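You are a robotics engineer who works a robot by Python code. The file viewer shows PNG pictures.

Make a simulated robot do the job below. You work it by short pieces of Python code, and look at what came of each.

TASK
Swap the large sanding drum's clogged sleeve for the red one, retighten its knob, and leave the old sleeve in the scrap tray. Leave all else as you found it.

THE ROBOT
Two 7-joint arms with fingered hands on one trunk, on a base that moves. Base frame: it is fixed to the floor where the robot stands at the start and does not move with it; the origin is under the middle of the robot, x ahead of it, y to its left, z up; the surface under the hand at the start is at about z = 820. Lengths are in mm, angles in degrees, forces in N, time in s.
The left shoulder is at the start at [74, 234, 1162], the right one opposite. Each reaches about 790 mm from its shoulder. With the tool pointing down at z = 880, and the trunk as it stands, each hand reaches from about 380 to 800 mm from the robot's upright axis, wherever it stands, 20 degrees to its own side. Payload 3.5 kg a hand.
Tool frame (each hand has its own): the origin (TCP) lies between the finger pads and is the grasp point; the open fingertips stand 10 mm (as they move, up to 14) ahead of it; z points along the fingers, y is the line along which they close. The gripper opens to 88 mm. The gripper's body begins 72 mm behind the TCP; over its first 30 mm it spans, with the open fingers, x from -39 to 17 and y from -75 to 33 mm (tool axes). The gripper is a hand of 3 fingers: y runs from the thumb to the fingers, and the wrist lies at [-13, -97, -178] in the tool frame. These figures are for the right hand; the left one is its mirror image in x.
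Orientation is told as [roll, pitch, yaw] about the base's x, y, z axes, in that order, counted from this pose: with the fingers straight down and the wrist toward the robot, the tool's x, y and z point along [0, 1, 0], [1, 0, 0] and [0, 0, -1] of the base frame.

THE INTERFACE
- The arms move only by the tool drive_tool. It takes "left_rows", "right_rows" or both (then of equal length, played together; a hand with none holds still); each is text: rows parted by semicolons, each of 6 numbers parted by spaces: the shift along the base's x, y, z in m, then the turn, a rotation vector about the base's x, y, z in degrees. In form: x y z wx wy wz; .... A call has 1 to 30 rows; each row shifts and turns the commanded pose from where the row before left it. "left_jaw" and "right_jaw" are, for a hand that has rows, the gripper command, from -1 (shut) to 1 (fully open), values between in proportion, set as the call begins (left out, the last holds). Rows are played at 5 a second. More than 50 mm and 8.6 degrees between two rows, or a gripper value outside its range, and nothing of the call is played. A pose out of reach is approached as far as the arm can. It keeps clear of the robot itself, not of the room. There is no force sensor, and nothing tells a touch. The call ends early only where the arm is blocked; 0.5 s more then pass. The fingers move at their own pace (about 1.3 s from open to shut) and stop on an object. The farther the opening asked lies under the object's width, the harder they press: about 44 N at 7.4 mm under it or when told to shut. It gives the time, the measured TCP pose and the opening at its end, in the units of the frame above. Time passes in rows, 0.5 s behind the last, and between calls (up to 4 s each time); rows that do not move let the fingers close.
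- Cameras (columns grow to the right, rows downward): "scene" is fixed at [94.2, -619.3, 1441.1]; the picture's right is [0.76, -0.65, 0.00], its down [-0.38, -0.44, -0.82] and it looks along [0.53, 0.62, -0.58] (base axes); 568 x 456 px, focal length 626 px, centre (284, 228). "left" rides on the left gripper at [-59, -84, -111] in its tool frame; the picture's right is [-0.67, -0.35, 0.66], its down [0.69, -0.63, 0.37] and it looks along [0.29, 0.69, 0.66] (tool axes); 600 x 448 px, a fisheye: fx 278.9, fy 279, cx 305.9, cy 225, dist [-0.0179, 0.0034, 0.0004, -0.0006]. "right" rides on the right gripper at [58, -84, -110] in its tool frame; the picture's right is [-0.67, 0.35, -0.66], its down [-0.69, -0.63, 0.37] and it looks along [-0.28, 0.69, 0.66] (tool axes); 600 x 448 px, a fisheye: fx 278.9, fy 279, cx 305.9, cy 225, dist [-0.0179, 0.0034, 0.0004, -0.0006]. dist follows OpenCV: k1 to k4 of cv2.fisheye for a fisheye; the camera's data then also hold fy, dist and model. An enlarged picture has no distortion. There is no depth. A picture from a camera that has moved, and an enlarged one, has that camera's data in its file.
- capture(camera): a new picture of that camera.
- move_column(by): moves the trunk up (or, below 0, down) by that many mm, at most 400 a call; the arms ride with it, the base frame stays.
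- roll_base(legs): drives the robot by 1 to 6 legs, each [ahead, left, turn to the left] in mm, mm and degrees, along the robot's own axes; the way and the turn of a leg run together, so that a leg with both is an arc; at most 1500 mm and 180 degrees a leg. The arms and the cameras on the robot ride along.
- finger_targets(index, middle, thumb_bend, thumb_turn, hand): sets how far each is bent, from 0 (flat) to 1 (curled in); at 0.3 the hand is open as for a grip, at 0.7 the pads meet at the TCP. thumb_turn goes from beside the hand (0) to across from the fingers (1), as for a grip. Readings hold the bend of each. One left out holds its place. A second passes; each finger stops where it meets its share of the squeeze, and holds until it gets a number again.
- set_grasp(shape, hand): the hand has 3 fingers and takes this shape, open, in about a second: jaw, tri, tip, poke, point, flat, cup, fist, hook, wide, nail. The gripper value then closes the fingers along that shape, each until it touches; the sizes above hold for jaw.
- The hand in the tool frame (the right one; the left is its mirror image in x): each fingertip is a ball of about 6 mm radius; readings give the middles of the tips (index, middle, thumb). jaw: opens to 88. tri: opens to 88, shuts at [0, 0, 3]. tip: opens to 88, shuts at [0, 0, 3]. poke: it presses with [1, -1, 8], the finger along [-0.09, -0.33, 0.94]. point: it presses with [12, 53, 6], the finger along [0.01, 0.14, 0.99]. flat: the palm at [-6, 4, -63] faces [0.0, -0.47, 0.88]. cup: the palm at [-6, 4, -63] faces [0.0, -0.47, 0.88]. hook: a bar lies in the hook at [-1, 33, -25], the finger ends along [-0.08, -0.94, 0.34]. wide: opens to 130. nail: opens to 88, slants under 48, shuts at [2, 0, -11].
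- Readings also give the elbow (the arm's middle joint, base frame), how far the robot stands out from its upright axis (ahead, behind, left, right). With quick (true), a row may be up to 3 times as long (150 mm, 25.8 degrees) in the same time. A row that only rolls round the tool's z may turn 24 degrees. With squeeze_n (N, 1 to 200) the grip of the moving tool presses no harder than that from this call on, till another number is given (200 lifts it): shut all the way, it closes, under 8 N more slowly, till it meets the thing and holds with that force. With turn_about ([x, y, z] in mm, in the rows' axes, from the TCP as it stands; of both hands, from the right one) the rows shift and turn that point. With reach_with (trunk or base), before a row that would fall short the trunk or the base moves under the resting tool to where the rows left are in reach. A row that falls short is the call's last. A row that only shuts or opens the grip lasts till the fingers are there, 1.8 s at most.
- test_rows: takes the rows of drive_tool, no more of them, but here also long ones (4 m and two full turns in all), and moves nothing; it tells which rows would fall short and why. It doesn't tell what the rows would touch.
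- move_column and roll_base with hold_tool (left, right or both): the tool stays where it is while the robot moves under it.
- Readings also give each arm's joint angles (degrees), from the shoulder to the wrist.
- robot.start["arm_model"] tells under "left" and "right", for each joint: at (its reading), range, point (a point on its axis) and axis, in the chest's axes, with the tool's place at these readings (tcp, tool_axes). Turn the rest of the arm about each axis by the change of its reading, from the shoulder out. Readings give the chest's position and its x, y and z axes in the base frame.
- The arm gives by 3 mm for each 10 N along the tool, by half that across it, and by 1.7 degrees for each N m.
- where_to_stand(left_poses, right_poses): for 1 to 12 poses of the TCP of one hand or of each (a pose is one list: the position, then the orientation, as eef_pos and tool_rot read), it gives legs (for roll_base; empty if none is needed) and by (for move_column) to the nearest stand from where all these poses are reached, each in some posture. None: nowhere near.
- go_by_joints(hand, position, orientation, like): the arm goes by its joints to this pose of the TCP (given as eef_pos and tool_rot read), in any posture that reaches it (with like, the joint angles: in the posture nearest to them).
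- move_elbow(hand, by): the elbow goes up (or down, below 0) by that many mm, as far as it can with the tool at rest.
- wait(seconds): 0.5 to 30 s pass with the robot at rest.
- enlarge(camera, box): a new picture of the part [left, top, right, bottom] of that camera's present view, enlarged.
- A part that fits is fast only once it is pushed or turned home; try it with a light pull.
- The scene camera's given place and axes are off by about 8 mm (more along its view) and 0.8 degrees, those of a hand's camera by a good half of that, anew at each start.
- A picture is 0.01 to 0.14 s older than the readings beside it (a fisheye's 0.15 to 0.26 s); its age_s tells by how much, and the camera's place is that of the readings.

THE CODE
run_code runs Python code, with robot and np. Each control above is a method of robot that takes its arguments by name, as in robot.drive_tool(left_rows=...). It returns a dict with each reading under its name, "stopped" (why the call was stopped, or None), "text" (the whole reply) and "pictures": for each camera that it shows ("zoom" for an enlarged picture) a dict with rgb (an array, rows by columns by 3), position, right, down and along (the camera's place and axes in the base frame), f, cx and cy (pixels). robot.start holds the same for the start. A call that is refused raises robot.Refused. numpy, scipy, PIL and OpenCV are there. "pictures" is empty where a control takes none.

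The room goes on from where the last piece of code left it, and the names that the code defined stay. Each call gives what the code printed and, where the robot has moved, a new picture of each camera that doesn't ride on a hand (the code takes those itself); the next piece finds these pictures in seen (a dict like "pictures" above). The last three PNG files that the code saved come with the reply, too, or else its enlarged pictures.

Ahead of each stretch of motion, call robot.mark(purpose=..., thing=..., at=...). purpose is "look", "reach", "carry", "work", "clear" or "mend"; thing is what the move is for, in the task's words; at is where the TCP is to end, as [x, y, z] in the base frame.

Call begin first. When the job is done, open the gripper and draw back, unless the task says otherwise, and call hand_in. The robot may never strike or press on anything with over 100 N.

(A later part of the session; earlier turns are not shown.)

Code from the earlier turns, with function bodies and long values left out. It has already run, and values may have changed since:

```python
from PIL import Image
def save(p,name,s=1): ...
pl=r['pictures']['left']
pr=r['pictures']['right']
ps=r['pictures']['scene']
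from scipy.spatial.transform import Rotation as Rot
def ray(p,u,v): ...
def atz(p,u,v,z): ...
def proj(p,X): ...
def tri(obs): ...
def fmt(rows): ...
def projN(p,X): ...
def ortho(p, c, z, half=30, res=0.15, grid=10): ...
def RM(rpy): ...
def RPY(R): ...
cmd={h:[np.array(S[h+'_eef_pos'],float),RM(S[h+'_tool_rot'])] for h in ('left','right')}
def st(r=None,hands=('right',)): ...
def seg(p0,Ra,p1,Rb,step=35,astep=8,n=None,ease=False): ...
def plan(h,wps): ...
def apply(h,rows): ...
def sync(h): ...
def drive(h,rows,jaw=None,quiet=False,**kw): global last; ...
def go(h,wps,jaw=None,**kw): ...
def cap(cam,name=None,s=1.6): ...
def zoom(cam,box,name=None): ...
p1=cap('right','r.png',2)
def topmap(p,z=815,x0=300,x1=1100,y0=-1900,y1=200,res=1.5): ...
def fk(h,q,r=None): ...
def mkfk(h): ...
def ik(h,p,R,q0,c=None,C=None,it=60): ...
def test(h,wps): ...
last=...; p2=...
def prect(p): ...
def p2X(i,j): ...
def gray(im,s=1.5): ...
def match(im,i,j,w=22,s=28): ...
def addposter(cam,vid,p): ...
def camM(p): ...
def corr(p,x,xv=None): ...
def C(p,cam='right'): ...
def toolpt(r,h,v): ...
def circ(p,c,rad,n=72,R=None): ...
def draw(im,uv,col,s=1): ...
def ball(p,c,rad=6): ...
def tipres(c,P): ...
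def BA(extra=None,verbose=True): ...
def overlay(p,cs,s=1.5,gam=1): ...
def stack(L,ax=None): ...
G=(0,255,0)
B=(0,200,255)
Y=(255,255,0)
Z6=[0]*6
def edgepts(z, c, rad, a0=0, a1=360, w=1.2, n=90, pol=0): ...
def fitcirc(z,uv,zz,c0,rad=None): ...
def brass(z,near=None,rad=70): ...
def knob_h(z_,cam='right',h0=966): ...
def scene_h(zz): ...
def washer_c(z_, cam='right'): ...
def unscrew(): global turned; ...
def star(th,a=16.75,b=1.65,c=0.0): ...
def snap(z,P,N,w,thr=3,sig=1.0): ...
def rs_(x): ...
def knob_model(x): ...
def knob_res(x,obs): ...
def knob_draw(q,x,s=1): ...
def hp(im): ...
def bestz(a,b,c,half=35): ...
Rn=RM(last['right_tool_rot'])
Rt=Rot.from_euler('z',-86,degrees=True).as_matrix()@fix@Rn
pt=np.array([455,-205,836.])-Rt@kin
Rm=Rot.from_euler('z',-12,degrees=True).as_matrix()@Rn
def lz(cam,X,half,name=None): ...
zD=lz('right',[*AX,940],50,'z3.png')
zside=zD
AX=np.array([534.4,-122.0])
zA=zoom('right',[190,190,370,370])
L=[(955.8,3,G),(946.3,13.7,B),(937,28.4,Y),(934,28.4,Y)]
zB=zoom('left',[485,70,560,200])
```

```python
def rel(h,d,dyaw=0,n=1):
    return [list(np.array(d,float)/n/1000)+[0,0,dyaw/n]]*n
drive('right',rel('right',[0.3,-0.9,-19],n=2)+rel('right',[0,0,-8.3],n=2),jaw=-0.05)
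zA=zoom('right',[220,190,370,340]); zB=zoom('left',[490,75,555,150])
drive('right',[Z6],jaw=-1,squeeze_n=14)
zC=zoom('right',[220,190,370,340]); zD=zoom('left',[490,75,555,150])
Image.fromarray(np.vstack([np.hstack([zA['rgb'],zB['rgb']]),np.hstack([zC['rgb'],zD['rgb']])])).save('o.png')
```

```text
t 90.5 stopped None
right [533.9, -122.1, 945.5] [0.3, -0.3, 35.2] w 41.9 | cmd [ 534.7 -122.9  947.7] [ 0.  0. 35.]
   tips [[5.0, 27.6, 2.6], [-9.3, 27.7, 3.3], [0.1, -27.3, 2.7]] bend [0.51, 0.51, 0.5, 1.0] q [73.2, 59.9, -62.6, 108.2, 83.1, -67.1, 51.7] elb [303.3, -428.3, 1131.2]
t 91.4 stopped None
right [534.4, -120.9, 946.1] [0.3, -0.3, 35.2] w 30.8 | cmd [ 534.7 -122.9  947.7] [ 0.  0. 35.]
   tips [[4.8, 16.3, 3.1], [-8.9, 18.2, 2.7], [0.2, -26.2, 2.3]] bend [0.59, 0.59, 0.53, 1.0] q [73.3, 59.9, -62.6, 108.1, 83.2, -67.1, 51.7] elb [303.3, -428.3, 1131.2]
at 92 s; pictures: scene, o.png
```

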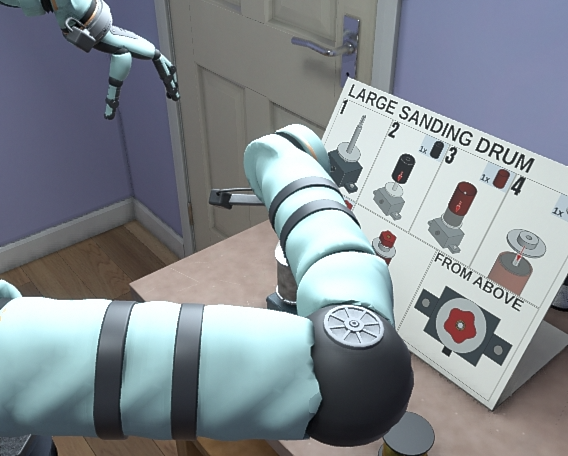

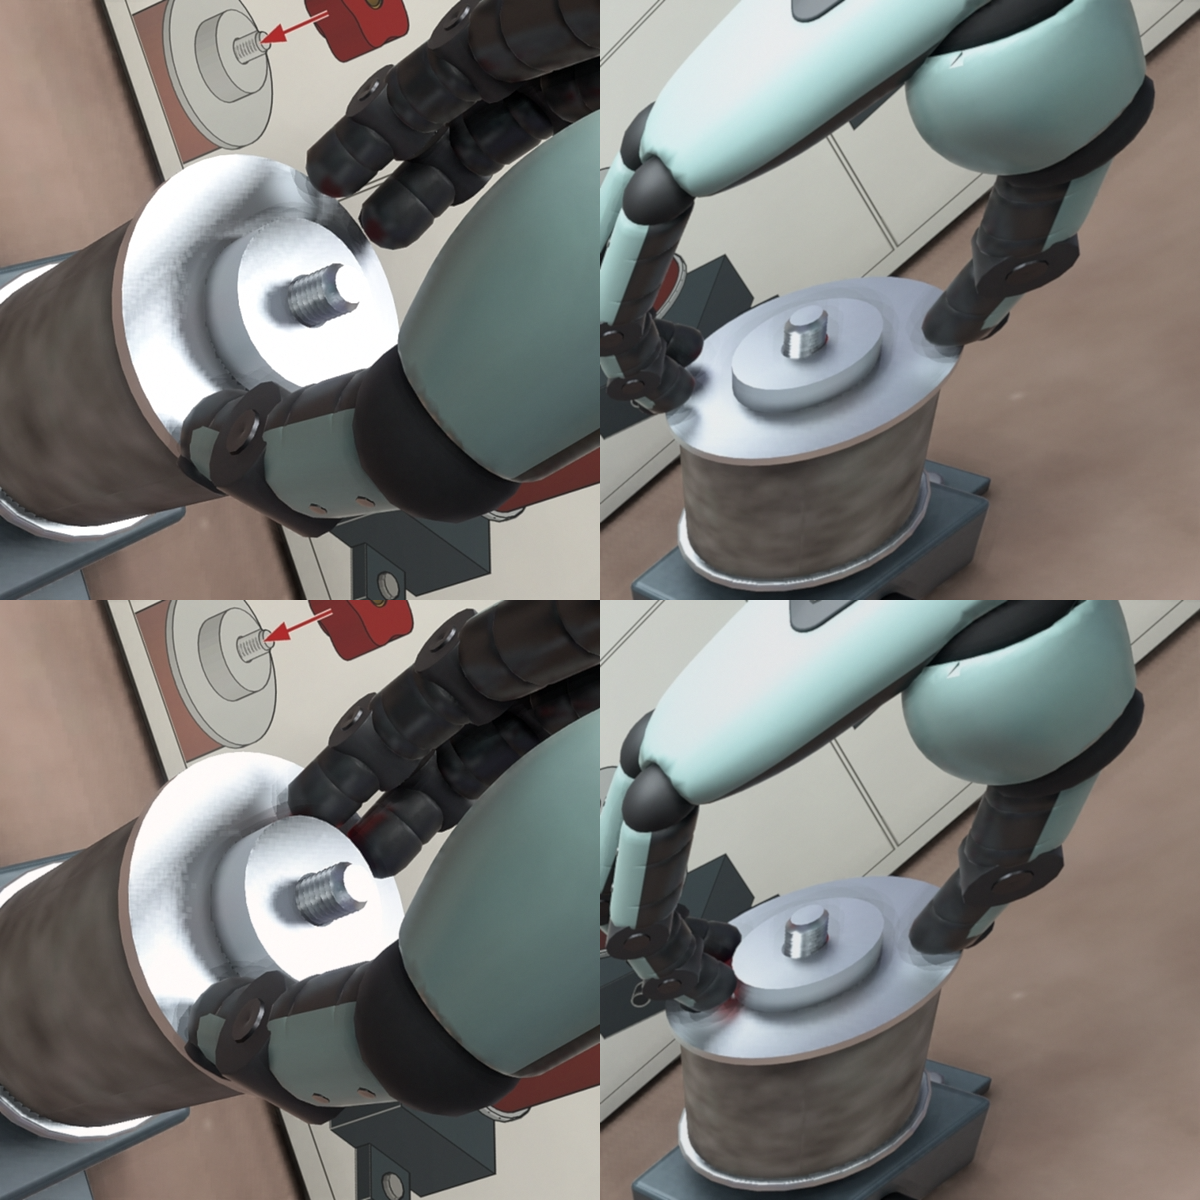

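```python
robot.mark(purpose='mend',thing='washer',at=[534,-122,947])
drive('right',rel('right',[0,0,2.5],n=1)+[Z6],jaw=-0.26)
zA=zoom('right',[220,190,370,340]); zB=zoom('left',[490,75,555,150])
Image.fromarray(np.hstack([zA['rgb'],zB['rgb']])).save('o.png')
```

```text
t 92.7 stopped None
right [533.0, -122.4, 948.5] [0.3, -0.3, 35.2] w 32.0 | cmd [ 534.7 -122.9  950.2] [ 0.  0. 35.]
   tips [[5.2, 22.9, 2.8], [-8.6, 23.1, 4.2], [-0.6, -23.0, 2.5]] bend [0.55, 0.55, 0.56, 1.0] q [73.5, 60.2, -62.5, 108.4, 83.5, -67.3, 51.8] elb [300.4, -430.0, 1133.0]
at 93 s; pictures: scene, o.png
```

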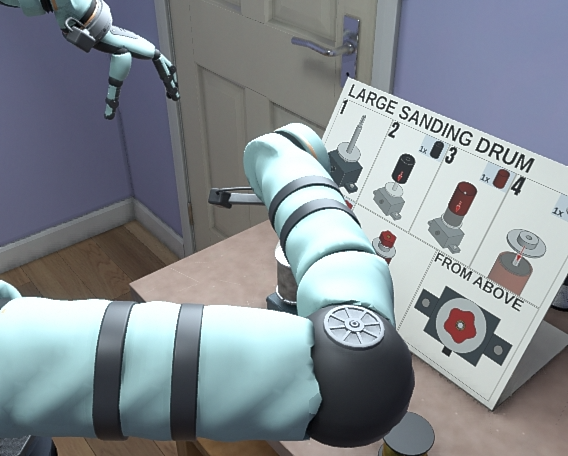

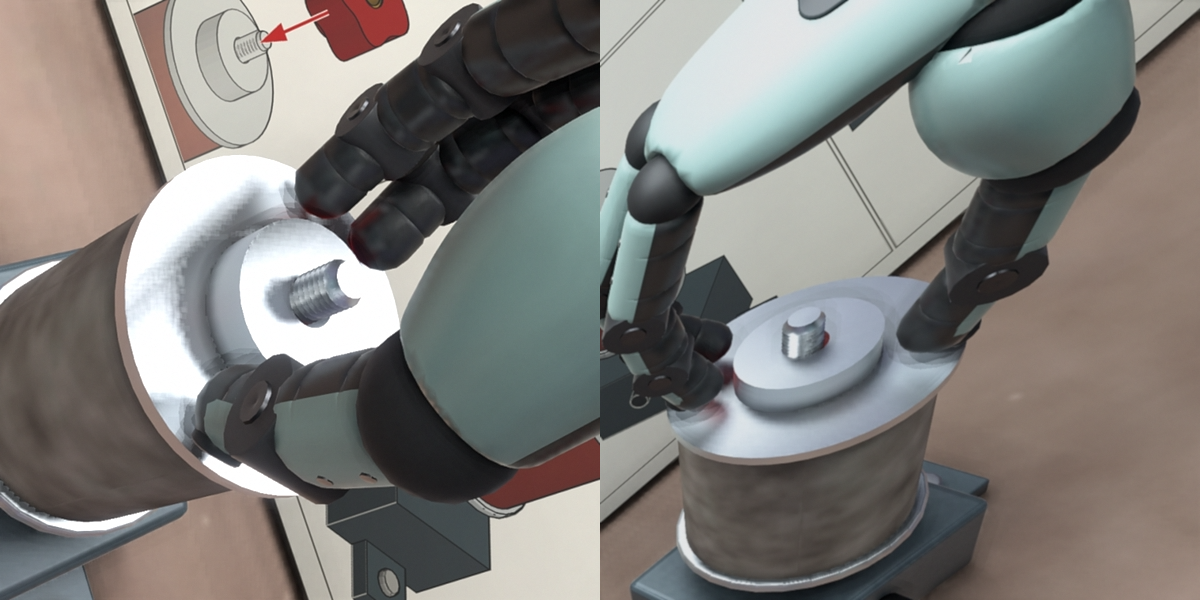

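```python
robot.mark(purpose='reach',thing='washer',at=[534,-122,947])
drive('right',rel('right',[0,0,-1.5],n=1)+[Z6,Z6],jaw=-1,squeeze_n=14)
zA=zoom('right',[220,190,370,340]); zB=zoom('left',[490,75,555,150]); r_grip=dict(last)
t=np.array(last['right_fingertips'])
if t[2,1]>-21.5:
    robot.mark(purpose='carry',thing='washer',at=[515,-265,831])
    drive('right',rel('right',[0,0,8],n=2)+rel('right',[0,0,20],n=2))
zC=zoom('right',[220,190,370,340]); zD=zoom('left',[490,65,555,140])
Image.fromarray(np.vstack([np.hstack([zA['rgb'],zB['rgb']]),np.hstack([zC['rgb'],zD['rgb']])])).save('o.png')
```

```text
t 93.8 stopped None
right [533.7, -122.2, 946.3] [0.3, -0.3, 35.2] w 21.1 | cmd [ 534.7 -122.9  948.7] [ 0.  0. 35.]
   tips [[5.9, 16.3, 2.7], [-10.4, 15.8, 2.2], [0.1, -17.2, 2.0]] bend [0.61, 0.61, 0.6, 1.0] q [73.2, 60.0, -62.5, 108.2, 83.2, -67.1, 51.6] elb [301.7, -428.3, 1127.5]
t 95.0 stopped None
right [532.0, -122.3, 975.1] [0.3, -0.4, 35.2] w 20.1 | cmd [ 534.7 -122.9  976.7] [ 0.  0. 35.]
   tips [[5.9, 16.3, 2.7], [-10.3, 16.0, 3.9], [0.1, -17.2, 2.0]] bend [0.62, 0.61, 0.6, 1.0] q [76.3, 61.4, -61.7, 109.0, 87.5, -69.5, 52.2] elb [302.4, -430.3, 1145.5]
at 95 s; pictures: scene, o.png
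```

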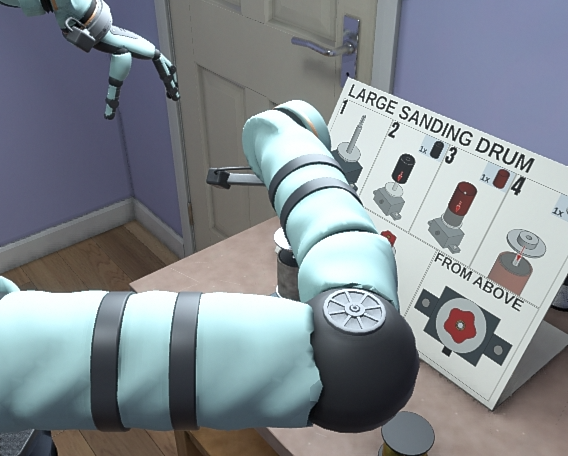

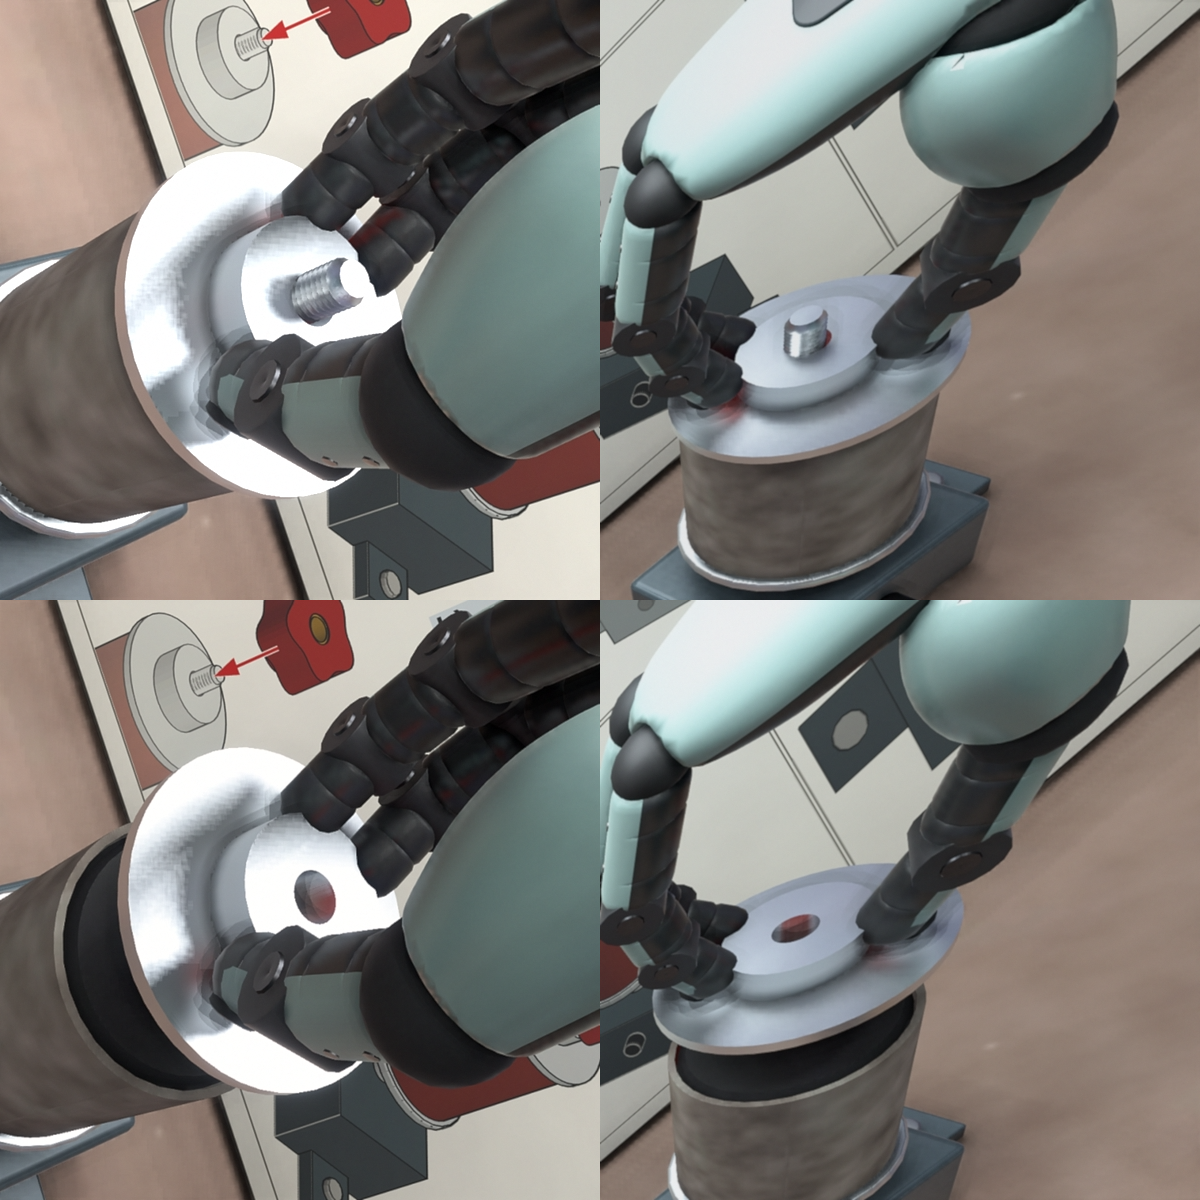

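```python
PW=np.array([515,-257.])
go('right',[([532,-150,982],None,dict(n=2)),([520,-235,955],None,dict(n=3)),([*PW,880],None,dict(n=3)),([*PW,842],None,dict(n=2))])
zA=zoom('right',[200,170,370,340],'z1.png')
zside2=lz('right',[*AX,915],60,'z2.png')
zS=zoom('scene',[255,220,340,305],'z3.png')
```

```text
t 97.7 stopped None
right [513.7, -255.8, 839.4] [0.4, -0.2, 35.1] w 20.1 | cmd [ 515. -257.  842.] [ 0.  0. 35.]
   tips [[5.9, 16.3, 2.7], [-10.3, 16.0, 3.9], [0.1, -17.2, 2.0]] bend [0.62, 0.61, 0.6, 1.0] q [51.4, 72.3, -59.3, 104.7, 80.1, -44.9, 24.8] elb [221.4, -492.2, 1102.3]
Traceback (most recent call last):
  File "code50", line 5, in <module>
    zside2=lz('right',[*AX,915],60,'z2.png')
  File "code44", line 7, in lz
    base=cap(cam); uv=proj(C(base,cam),X); return zoom(cam,[uv[0]-half,uv[1]-half,uv[0]+half,uv[1]+half],name)
                                                  ~~~~^^^^^^^^^^^^^^^^^^^^^^^^^^^^^^^^^^^^^^^^^^^^^^^^^^^^^^^^
  File "code9", line 47, in zoom
    r=robot.enlarge(camera=cam,box=[int(round(b)) for b in box]); p=r['pictures']['zoom']
Refused: -32 is not a number from 0 to 448
at 98 s; pictures: scene, z1.png
```

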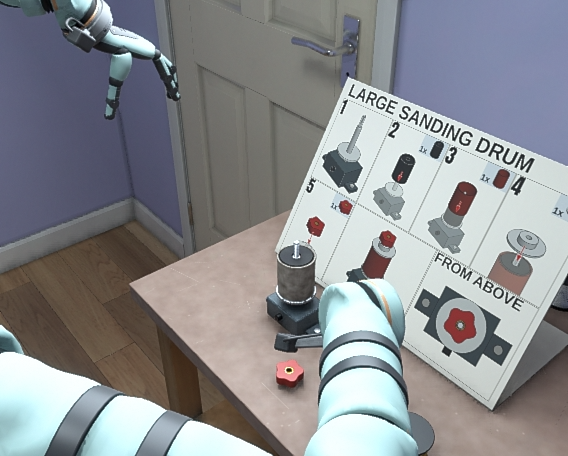

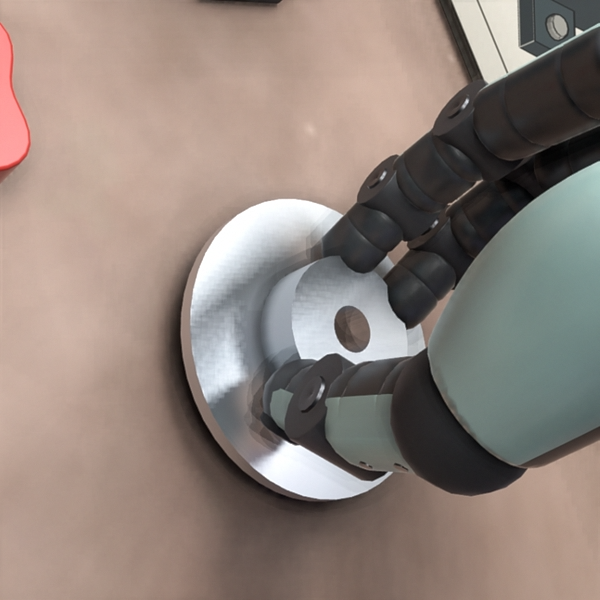

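```python
drive('right',rel('right',[0,0,-7.3],n=2))
robot.mark(purpose='clear',thing='washer',at=[515,-257,880])
drive('right',[Z6],jaw=-0.15)
zA=zoom('right',[200,170,370,340],'z1.png')
def lz(cam,X,half,name=None):
    base=cap(cam); uv=proj(C(base,cam),X); H,W=base['rgb'].shape[:2]
    return zoom(cam,[max(0,uv[0]-half),max(0,uv[1]-half),min(W,uv[0]+half),min(H,uv[1]+half)],name)
zside2=lz('right',[*AX,905],80)
zS=zoom('scene',[255,220,340,305])
L=[(955.8,3,G),(934,25.7,Y),(934,23.7,G),(872,25.7,Y),(872,28.4,B),(869,28.4,B)]
Image.fromarray(overlay(C(zside2),stack(L),1.5)).save('z2.png'); Image.fromarray(overlay(C(zS,'scene'),stack(L),2)).save('z3.png')
```

```text
t 98.6 stopped None
right [514.1, -255.8, 834.6] [0.3, -0.5, 35.2] w 20.1 | cmd [ 515.  -257.   834.7] [ 0.  0. 35.]
   tips [[5.9, 16.3, 2.7], [-10.3, 16.0, 3.9], [0.1, -17.2, 2.0]] bend [0.62, 0.61, 0.6, 1.0] q [50.8, 71.7, -59.5, 104.1, 79.2, -44.2, 24.5] elb [216.3, -492.9, 1094.8]
t 100.1 stopped None
right [514.4, -255.9, 834.2] [0.3, -0.5, 35.2] w 41.3 | cmd [ 515.  -257.   834.7] [ 0.  0. 35.]
   tips [[5.3, 25.7, 3.4], [-9.0, 28.0, 2.2], [0.5, -26.0, 1.8]] bend [0.53, 0.5, 0.52, 1.0] q [50.8, 71.6, -59.5, 103.9, 79.2, -44.2, 24.4] elb [220.1, -492.5, 1093.7]
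at 100 s; pictures: scene, z1.png, z2.png, z3.png
```

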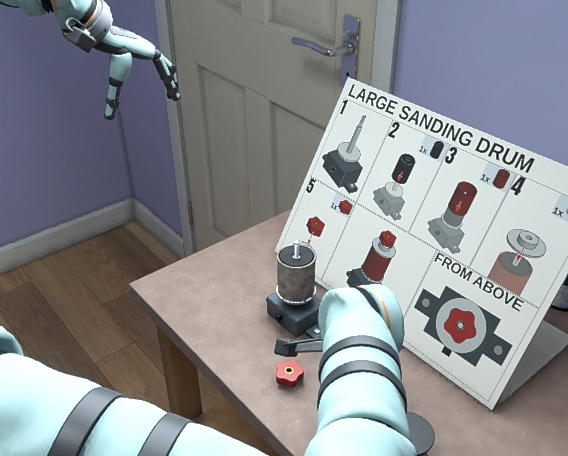

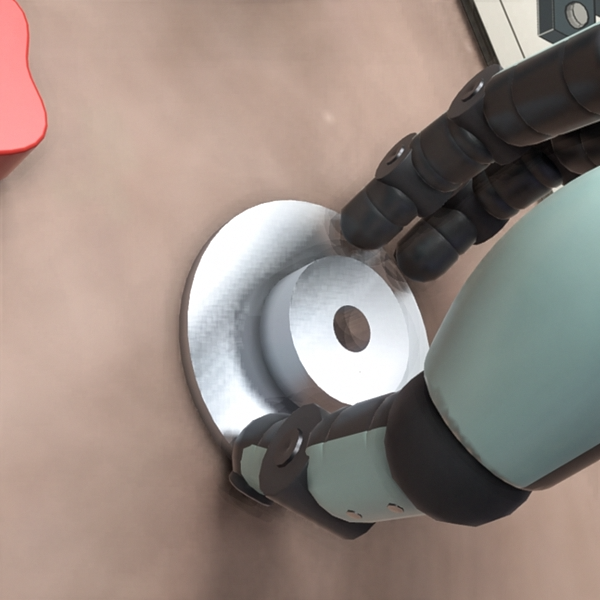

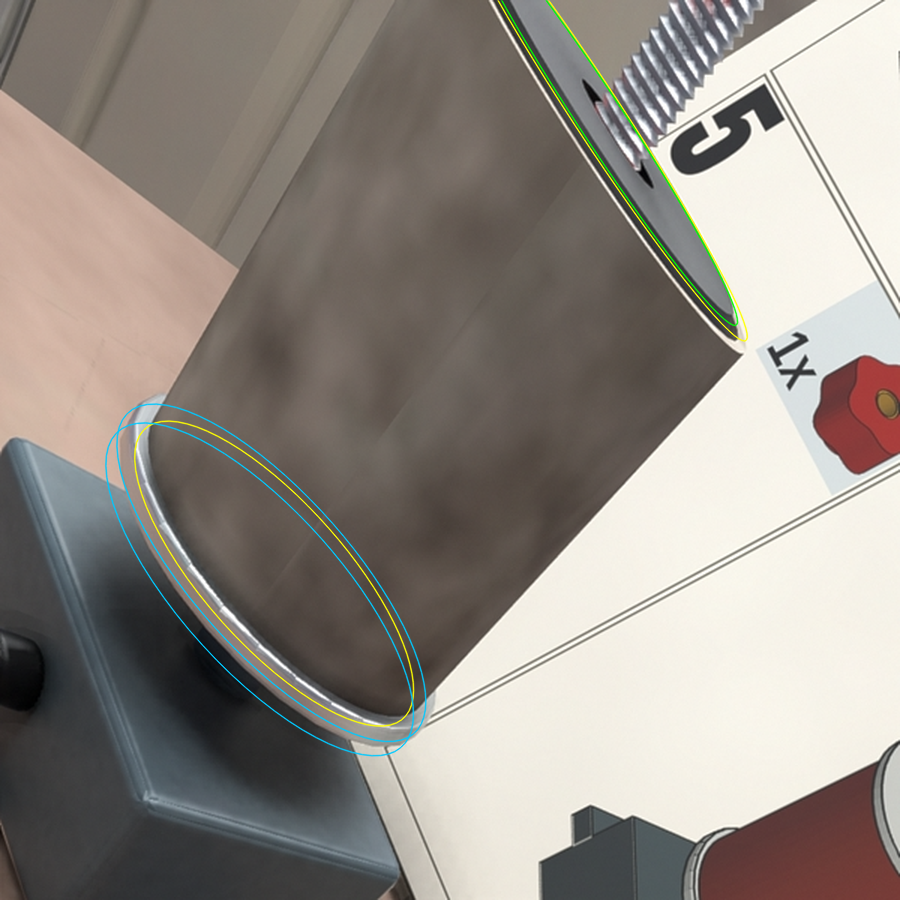

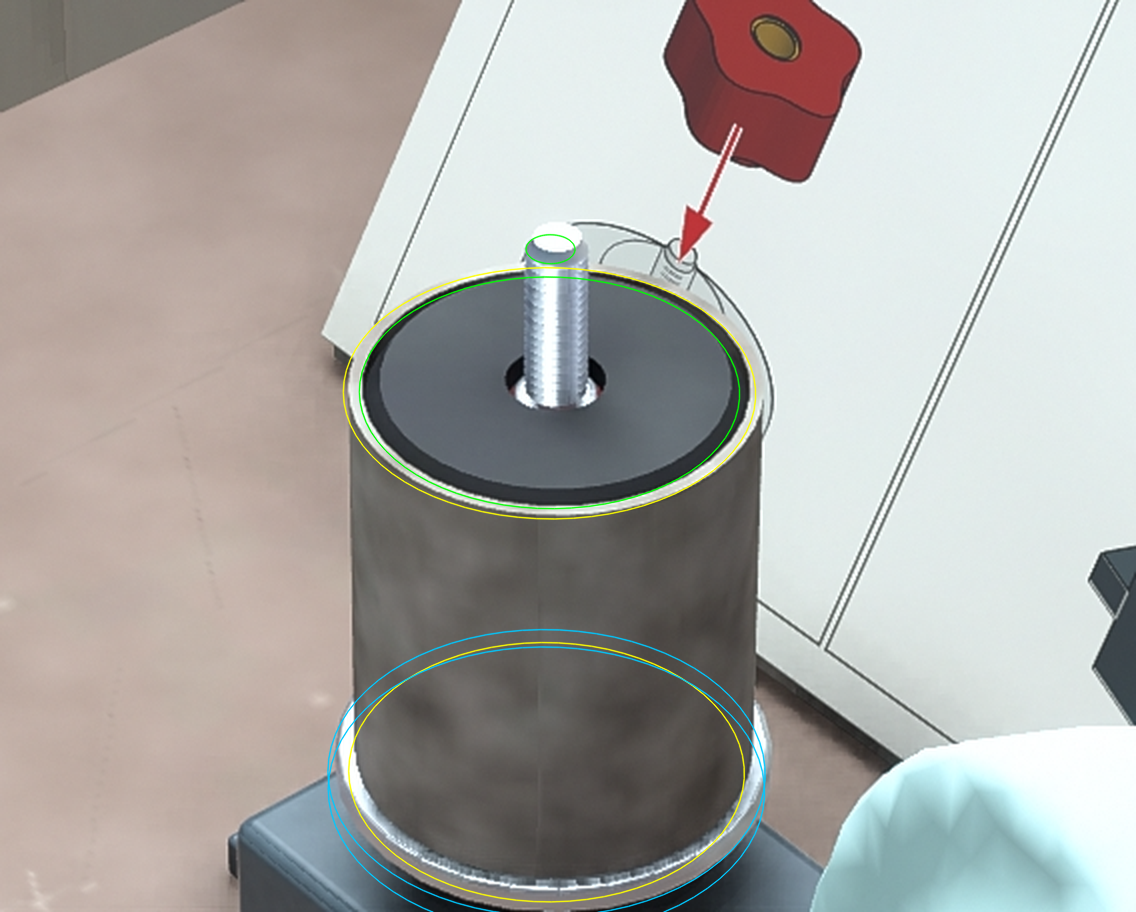

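```python
robot.mark(purpose='reach',thing='clogged sleeve',at=[534,-122,918])
go('right',[([515,-255,870],None,dict(n=2))],quiet=True)
go('right',[([522,-215,965],None,dict(n=3)),([531,-145,985],None,dict(n=2)),([535.2,-122.8,965],None,dict(n=2)),([535.2,-122.8,919],None,dict(n=3))],jaw=0.65)
zA=zoom('right',[190,170,390,370]); zB=zoom('left',[485,70,560,200])
L=[(955.8,3,G),(933.5,25.7,Y),(874,28.4,B)]
Image.fromarray(np.hstack([overlay(C(zA),stack(L),1.3),overlay(C(zB,'left'),stack(L),1.3)])).save('o.png')
print('tray FR top',tri([(C(p1),665/2,356/2),(C(p2),845/2,633/2)]))
```

```text
t 103.4 stopped None
right [533.3, -123.2, 915.9] [0.5, -0.3, 35.2] w 73.2 | cmd [ 535.2 -122.8  919. ] [ 0.  0. 35.]
   tips [[4.8, 42.1, 2.9], [-9.7, 41.7, 3.5], [-0.8, -42.8, 3.2]] bend [0.37, 0.37, 0.37, 0.98] q [70.0, 58.3, -63.5, 107.0, 78.5, -64.3, 51.0] elb [300.1, -426.8, 1112.3]
tray FR top (array([ 721.55, -631.75,  853.72]), [1.1, 1.1])
at 103 s; pictures: scene, o.png
```

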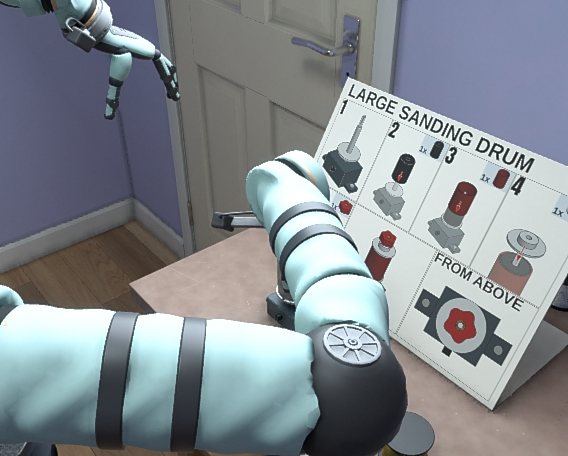

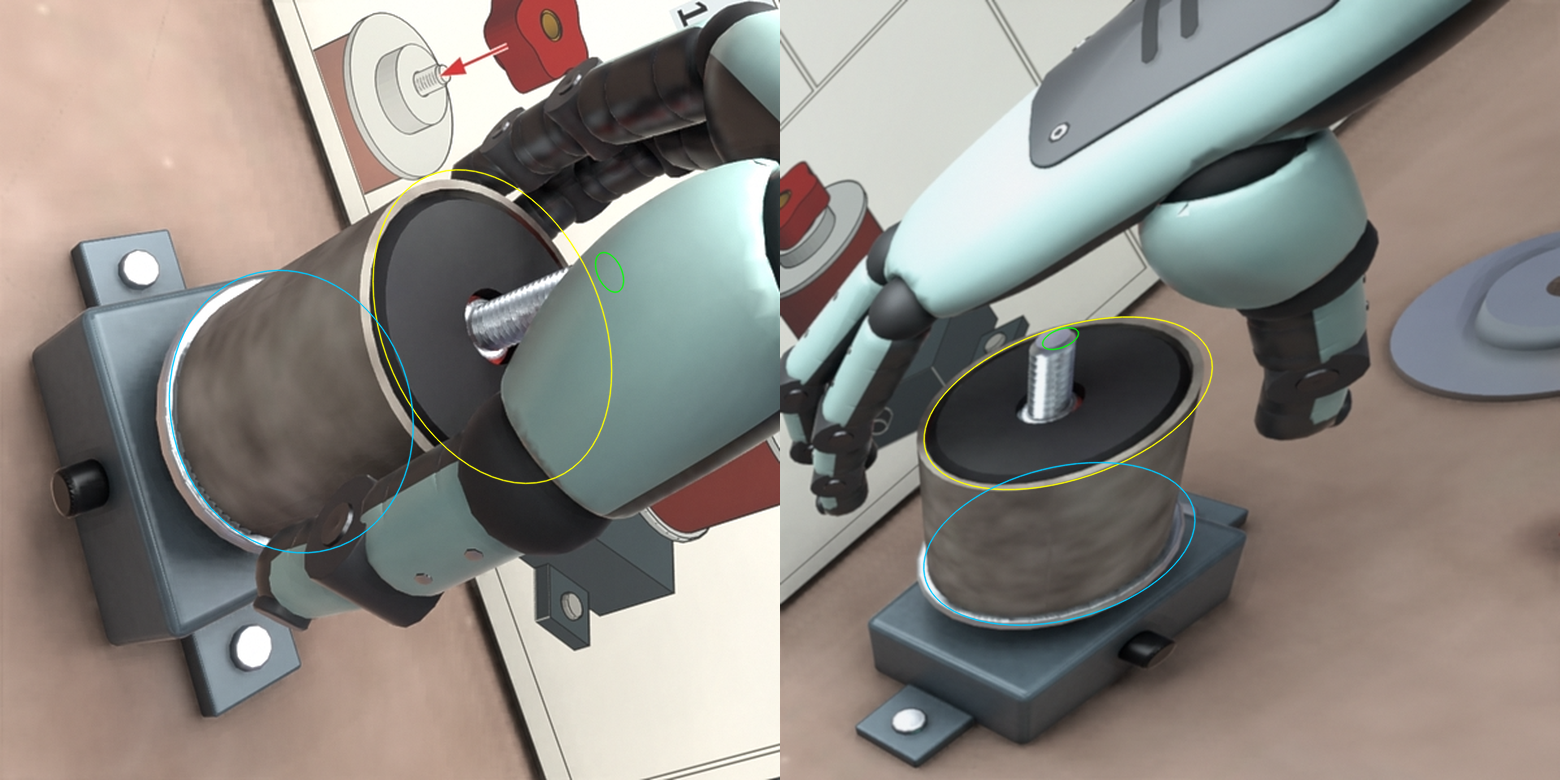

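```python
drive('right',[Z6],jaw=-1,squeeze_n=20)
zS0=zoom('right',[170,150,400,380]); r_sl=dict(last)
robot.mark(purpose='work',thing='clogged sleeve',at=[534,-122,1010])
drive('right',rel('right',[0,0,8],n=2)+rel('right',[0,0,18],n=2))
zA=zoom('right',[170,150,400,380]); zB=zoom('left',[485,65,560,195])
Image.fromarray(np.hstack([zS0['rgb'],zA['rgb'],zB['rgb']])).save('o.png')
```

```text
t 105.3 stopped None
right [533.2, -123.4, 916.1] [0.2, -0.3, 35.3] w 42.4 | cmd [ 535.2 -122.8  919. ] [ 0.  0. 35.]
   tips [[4.2, 27.1, 3.3], [-10.0, 26.8, 2.4], [0.2, -29.4, 2.2]] bend [0.51, 0.51, 0.5, 1.0] q [70.0, 58.4, -63.5, 107.0, 78.5, -64.3, 51.0] elb [300.1, -426.8, 1112.3]
t 106.6 stopped None
right [535.0, -123.2, 944.7] [0.2, -0.3, 35.3] w 41.3 | cmd [ 535.2 -122.8  945. ] [ 0.  0. 35.]
   tips [[4.2, 27.1, 3.3], [-8.8, 27.1, 3.7], [0.9, -29.5, 3.0]] bend [0.51, 0.51, 0.52, 1.0] q [72.9, 59.9, -62.6, 108.1, 82.7, -66.8, 51.5] elb [297.9, -432.1, 1127.7]
at 107 s; pictures: scene, o.png
```

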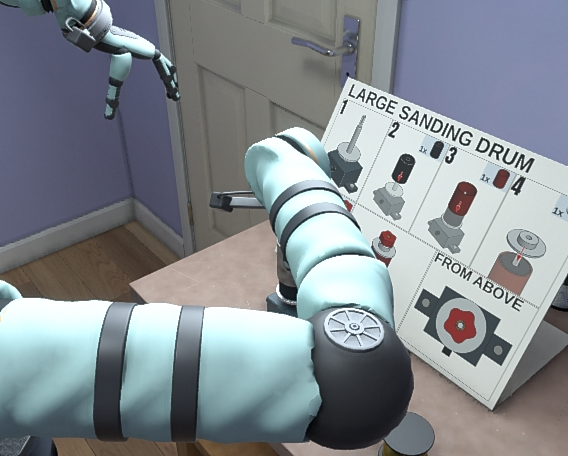

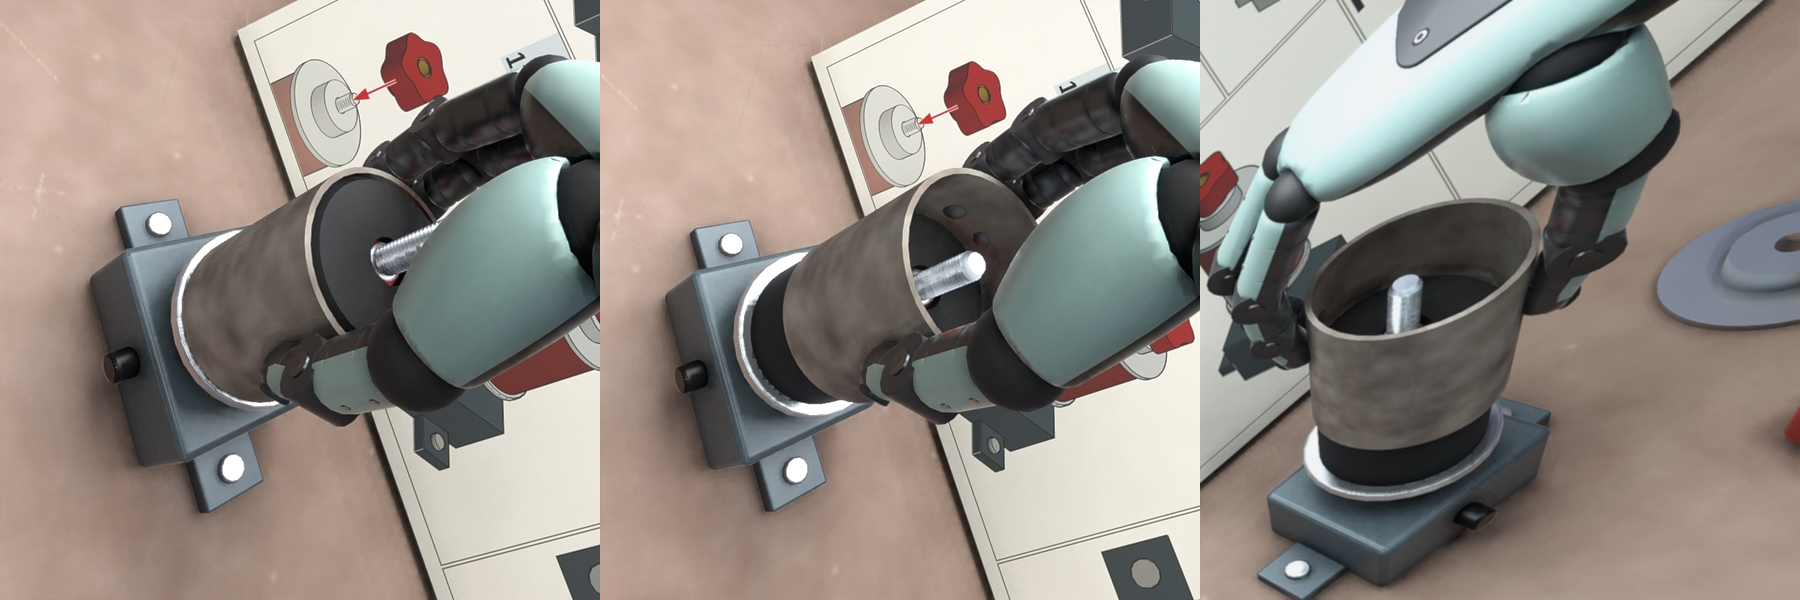

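```python
drive('right',rel('right',[0,0,40],n=3)+rel('right',[0,0,35],n=2))
zB=zoom('left',[480,50,565,200],'z1.png')
im=ortho(C(p1),(790,-580),854,130,.4,50); Image.fromarray(im).save('o.png')
for yaw in (0,20,40,60):
    r=robot.where_to_stand(right_poses=[[780,-575,866,0,0,yaw],[780,-575,960,0,0,yaw]]); print(yaw,r['text'][:300])
print(atz(C(pr),110/1.6,540/1.6,250),atz(C(pr),125/1.6,545/1.6,50),atz(C(pr),110/1.6,412/1.6,0))
```

```text
t 108.6 stopped None
right [532.8, -122.1, 1019.3] [0.2, -0.3, 35.3] w 40.2 | cmd [ 535.2 -122.8 1020. ] [ 0.  0. 35.]
   tips [[4.2, 27.1, 3.3], [-8.8, 27.1, 3.7], [0.9, -29.5, 3.0]] bend [0.51, 0.51, 0.54, 0.99] q [81.5, 62.8, -60.4, 108.4, 94.9, -73.6, 52.2] elb [300.3, -430.8, 1170.6]
0 legs: [[150.0, -150.0, 0.0]]
by: -100.0
20 legs: [[150.0, -225.0, 0.0]]
by: -100.0
40 legs: [[150.0, -300.0, 0.0]]
by: -100.0
60 legs: [[150.0, -375.0, 0.0]]
by: -200.0
[ 205.12 -163.98  250.  ] [ 207.19 -181.59   50.  ] [432.49  69.23   0.  ]
at 109 s; pictures: scene, z1.png, o.png
```

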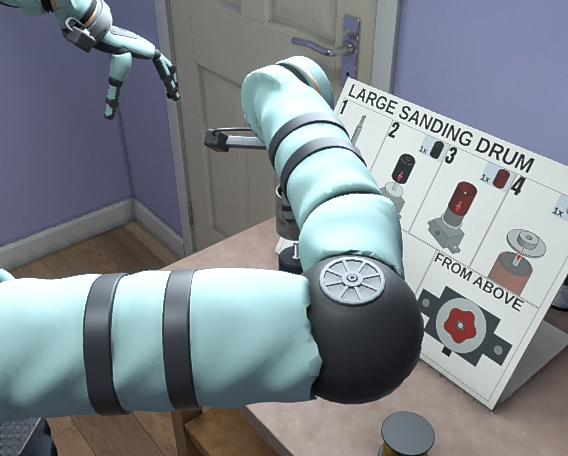

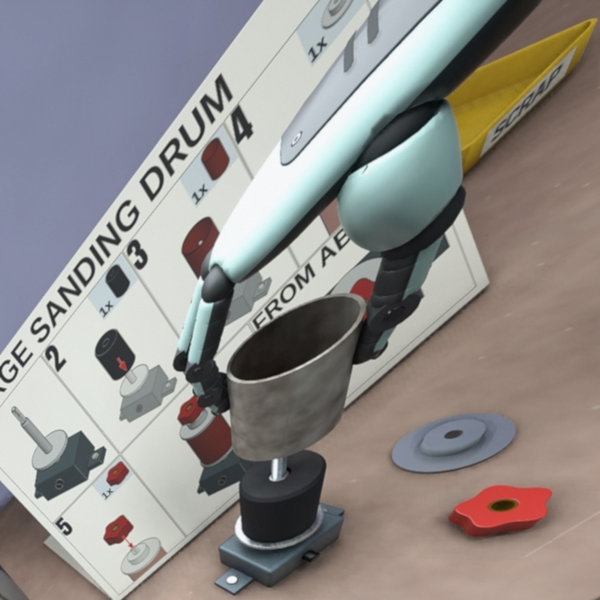

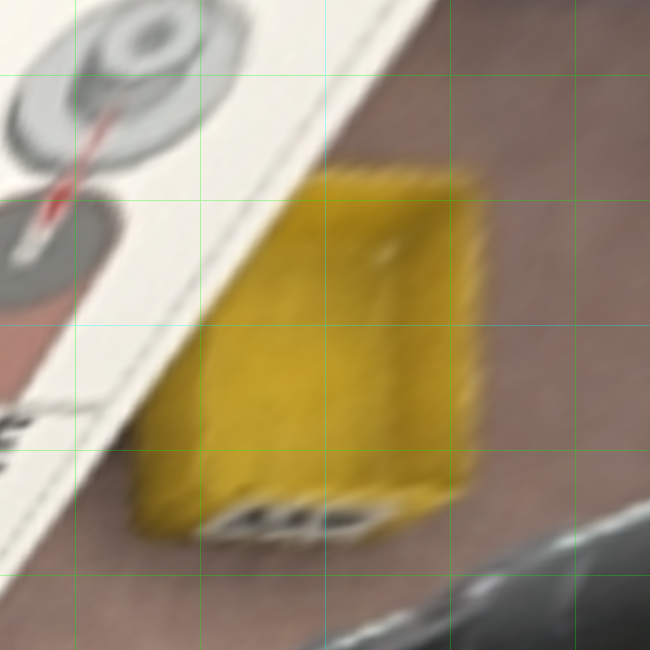

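```python
robot.mark(purpose='carry',thing='clogged sleeve',at=[787,-586,868])
go('right',[([525,-240,1022],None,dict(n=4))],quiet=True)
before=dict(last)
last=robot.roll_base(legs=[[125,-350,0]]); print(last['text'])
def ride(before,after):
    a=np.array(before['robot x, y, heading']); b=np.array(after['robot x, y, heading']); Rz=Rot.from_euler('z',b[2]-a[2],degrees=True).as_matrix()
    for h in cmd: cmd[h]=[Rz@(cmd[h][0]-[a[0],a[1],0])+[b[0],b[1],0],Rz@cmd[h][1]]
ride(before,last); st(hands=('right','left'))
p8=cap('right','r.png',2); pl8=cap('left','l.png',1.6)
```

```text
time: 112.7
left_eef_pos: [591.5, -234.2, 1092.0]
left_tool_rot: [0.1, 0.2, -0.1]
left_width: 87.6
left_shape: jaw
left_bend: [0.3, 0.3, 0.3, 0.97]
left_fingertips: [[-5.2, 49.2, 2.3], [9.1, 49.4, 3.1], [-1.1, -50.4, 1.4]]
left_joint angles: [94.8, 62.0, -59.3, 124.2, 107.9, -114.0, 119.0]
left_elbow: [437.6, 59.9, 1222.2]
right_eef_pos: [651.9, -591.5, 1020.2]
right_tool_rot: [0.4, -0.4, 35.0]
right_width: 40.2
right_shape: jaw
right_bend: [0.51, 0.51, 0.54, 0.99]
right_fingertips: [[4.2, 27.1, 3.3], [-8.8, 27.1, 3.7], [0.9, -29.5, 3.0]]
right_joint angles: [71.4, 80.1, -54.1, 109.4, 105.5, -66.3, 31.3]
right_elbow: [356.8, -843.7, 1181.2]
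trunk travel left (down, up): [-230.0, 224.0]
robot x, y, heading: [121.9, -352.9, -0.2]
stands out: [580.0, 230.0, 472.0, 560.0]
chest position: [140.4, -352.1, 1154.1]
chest axes: [[0.9905, -0.0019, -0.1374], [0.0022, 1.0, 0.0016], [0.1374, -0.0018, 0.9905]]
t 112.7 stopped None
right [651.9, -591.5, 1020.2] [0.4, -0.4, 35.0] w 40.2 | cmd [ 645.48 -594.31 1022.  ] [ 0.   0.  34.9]
   tips [[4.2, 27.1, 3.3], [-8.8, 27.1, 3.7], [0.9, -29.5, 3.0]] bend [0.51, 0.51, 0.54, 0.99] q [71.4, 80.1, -54.1, 109.4, 105.5, -66.3, 31.3] elb [356.8, -843.7, 1181.2]
left [591.5, -234.2, 1092.0] [0.1, 0.2, -0.1] w 87.6 | cmd [ 586.11 -235.71 1091.3 ] [ 0.   0.1 -0.1]
   tips [[-5.2, 49.2, 2.3], [9.1, 49.4, 3.1], [-1.1, -50.4, 1.4]] bend [0.3, 0.3, 0.3, 0.97] q [94.8, 62.0, -59.3, 124.2, 107.9, -114.0, 119.0] elb [437.6, 59.9, 1222.2]
at 113 s; pictures: scene, r.png, l.png
```

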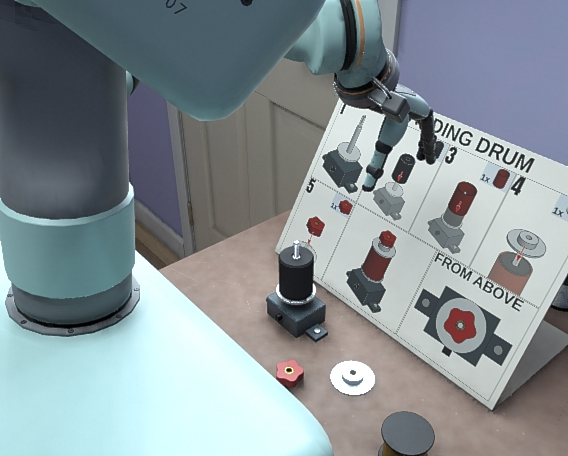

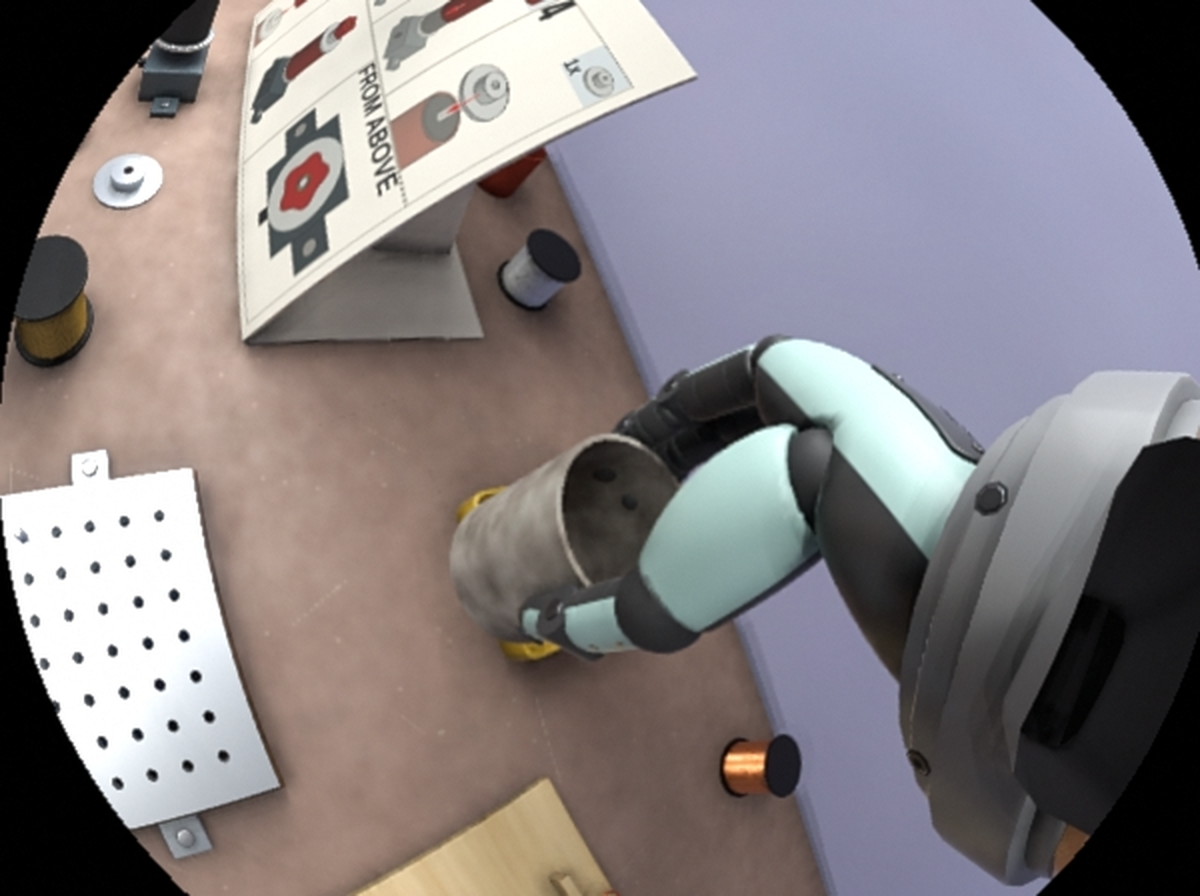

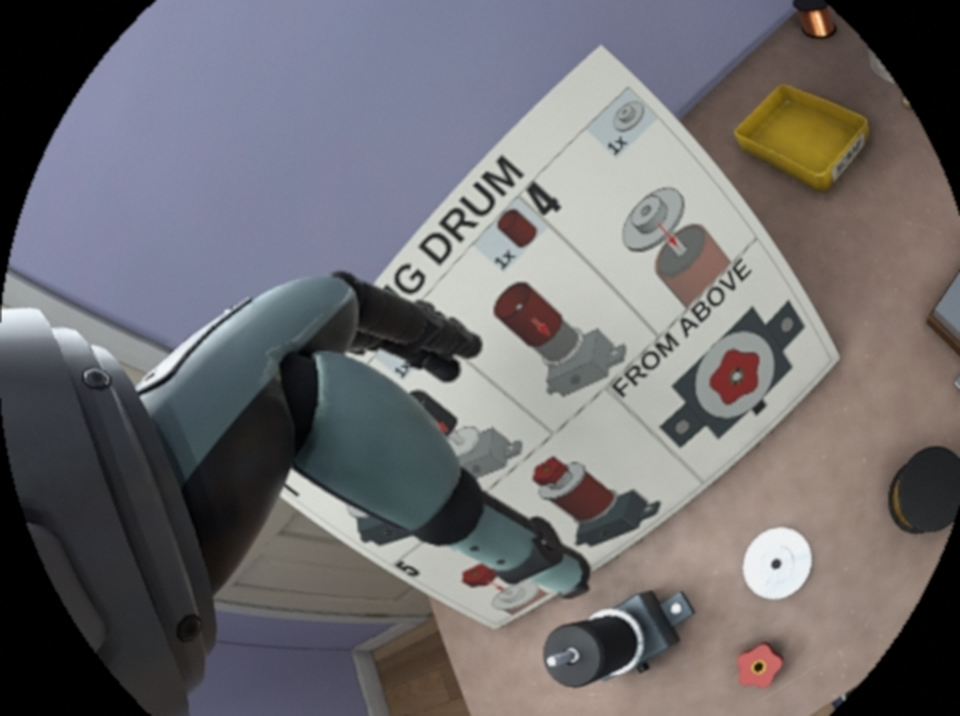

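```python
zR=zoom('right',[215,55,305,165],'z1.png')
print('red foot',atz(C(p8),497/2,188/2,820),'spool',atz(C(p8),525/2,283/2,820),'foot plate',atz(C(p8),482/2,337/2,822),'wall',atz(C(p8),600/2,270/2,820))
print('poster top R',tri([(C(p8),696/2,77/2),(C(pl8,'left'),601/1.6,45/1.6),(C(pr),644/1.6,230/1.6),(C(p1),674/2,138/2)]))
print('poster top L',tri([(C(pl,'left'),463/1.6,90/1.6),(C(ps,'scene'),348,77)]))
zT=zoom('left',[450,45,555,125])
Image.fromarray(np.hstack([ortho(C(zT,'left'),(787,-586),854,100,.4,50),ortho(C(p1),(787,-586),854,100,.4,50)])).save('o.png')
sync('right'); sync('left')
for yaw in (35,25,10):
    test('right',[([787,-586,930],[0,0,yaw]),([787,-586,866],None)])
```

```text
red foot [ 876.03 -219.91  820.  ] spool [ 866.35 -344.86  820.  ] foot plate [ 796.96 -405.01  822.  ] wall [ 981.7  -315.78  820.  ]
poster top R (array([ 755.13, -407.45, 1085.19]), [0.8, 1.6, 2.4, 1.7])
poster top L (array([ 757.63,   11.98, 1087.46]), [0.1, 0.1])
every row is in reach
every row is in reach
every row is in reach
at 113 s; pictures: scene, z1.png, o.png
```

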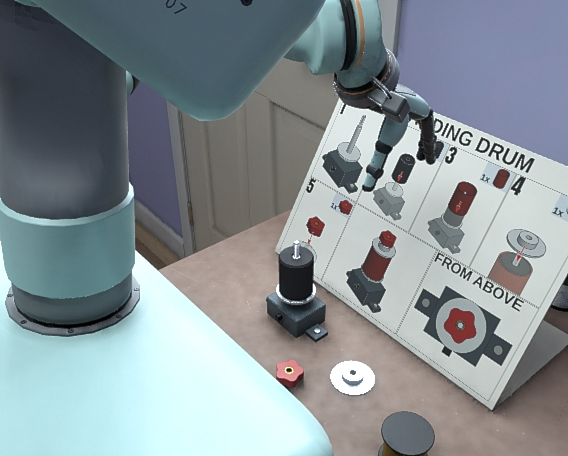

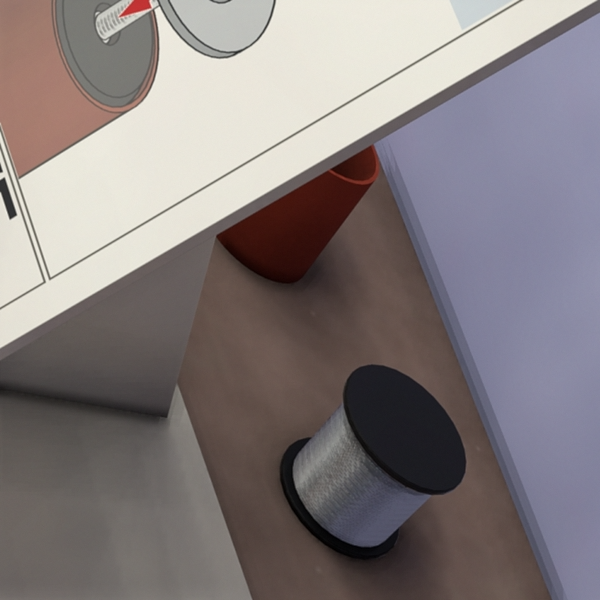

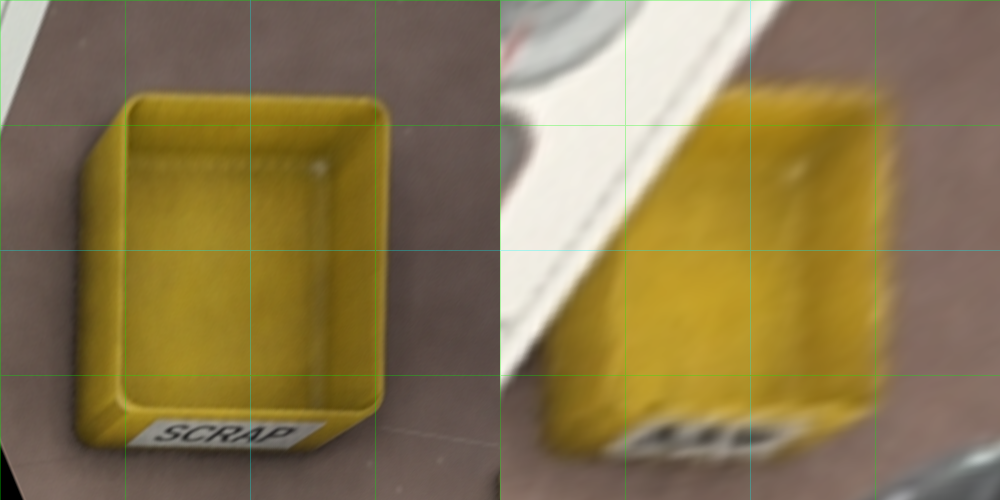

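```python
go('right',[([745,-588,975],None,dict(n=3)),([786,-587,920],None,dict(n=3))])
p9=cap('right','r.png',2)
zR=lz('right',[876,-220,850],50,'z1.png')
zT=zoom('left',[430,25,555,135],'z2.png')
```

```text
t 114.5 stopped None
right [784.8, -587.0, 918.1] [0.4, -0.3, 35.1] w 40.1 | cmd [ 786. -587.  920.] [ 0.4 -0.4 35. ]
   tips [[5.7, 26.9, 1.8], [-8.8, 27.1, 3.7], [0.9, -29.5, 3.0]] bend [0.51, 0.51, 0.55, 0.99] q [70.8, 53.1, -55.8, 68.1, 101.8, -61.7, 6.5] elb [439.1, -755.5, 1105.9]
at 115 s; pictures: scene, r.png, z1.png, z2.png
```

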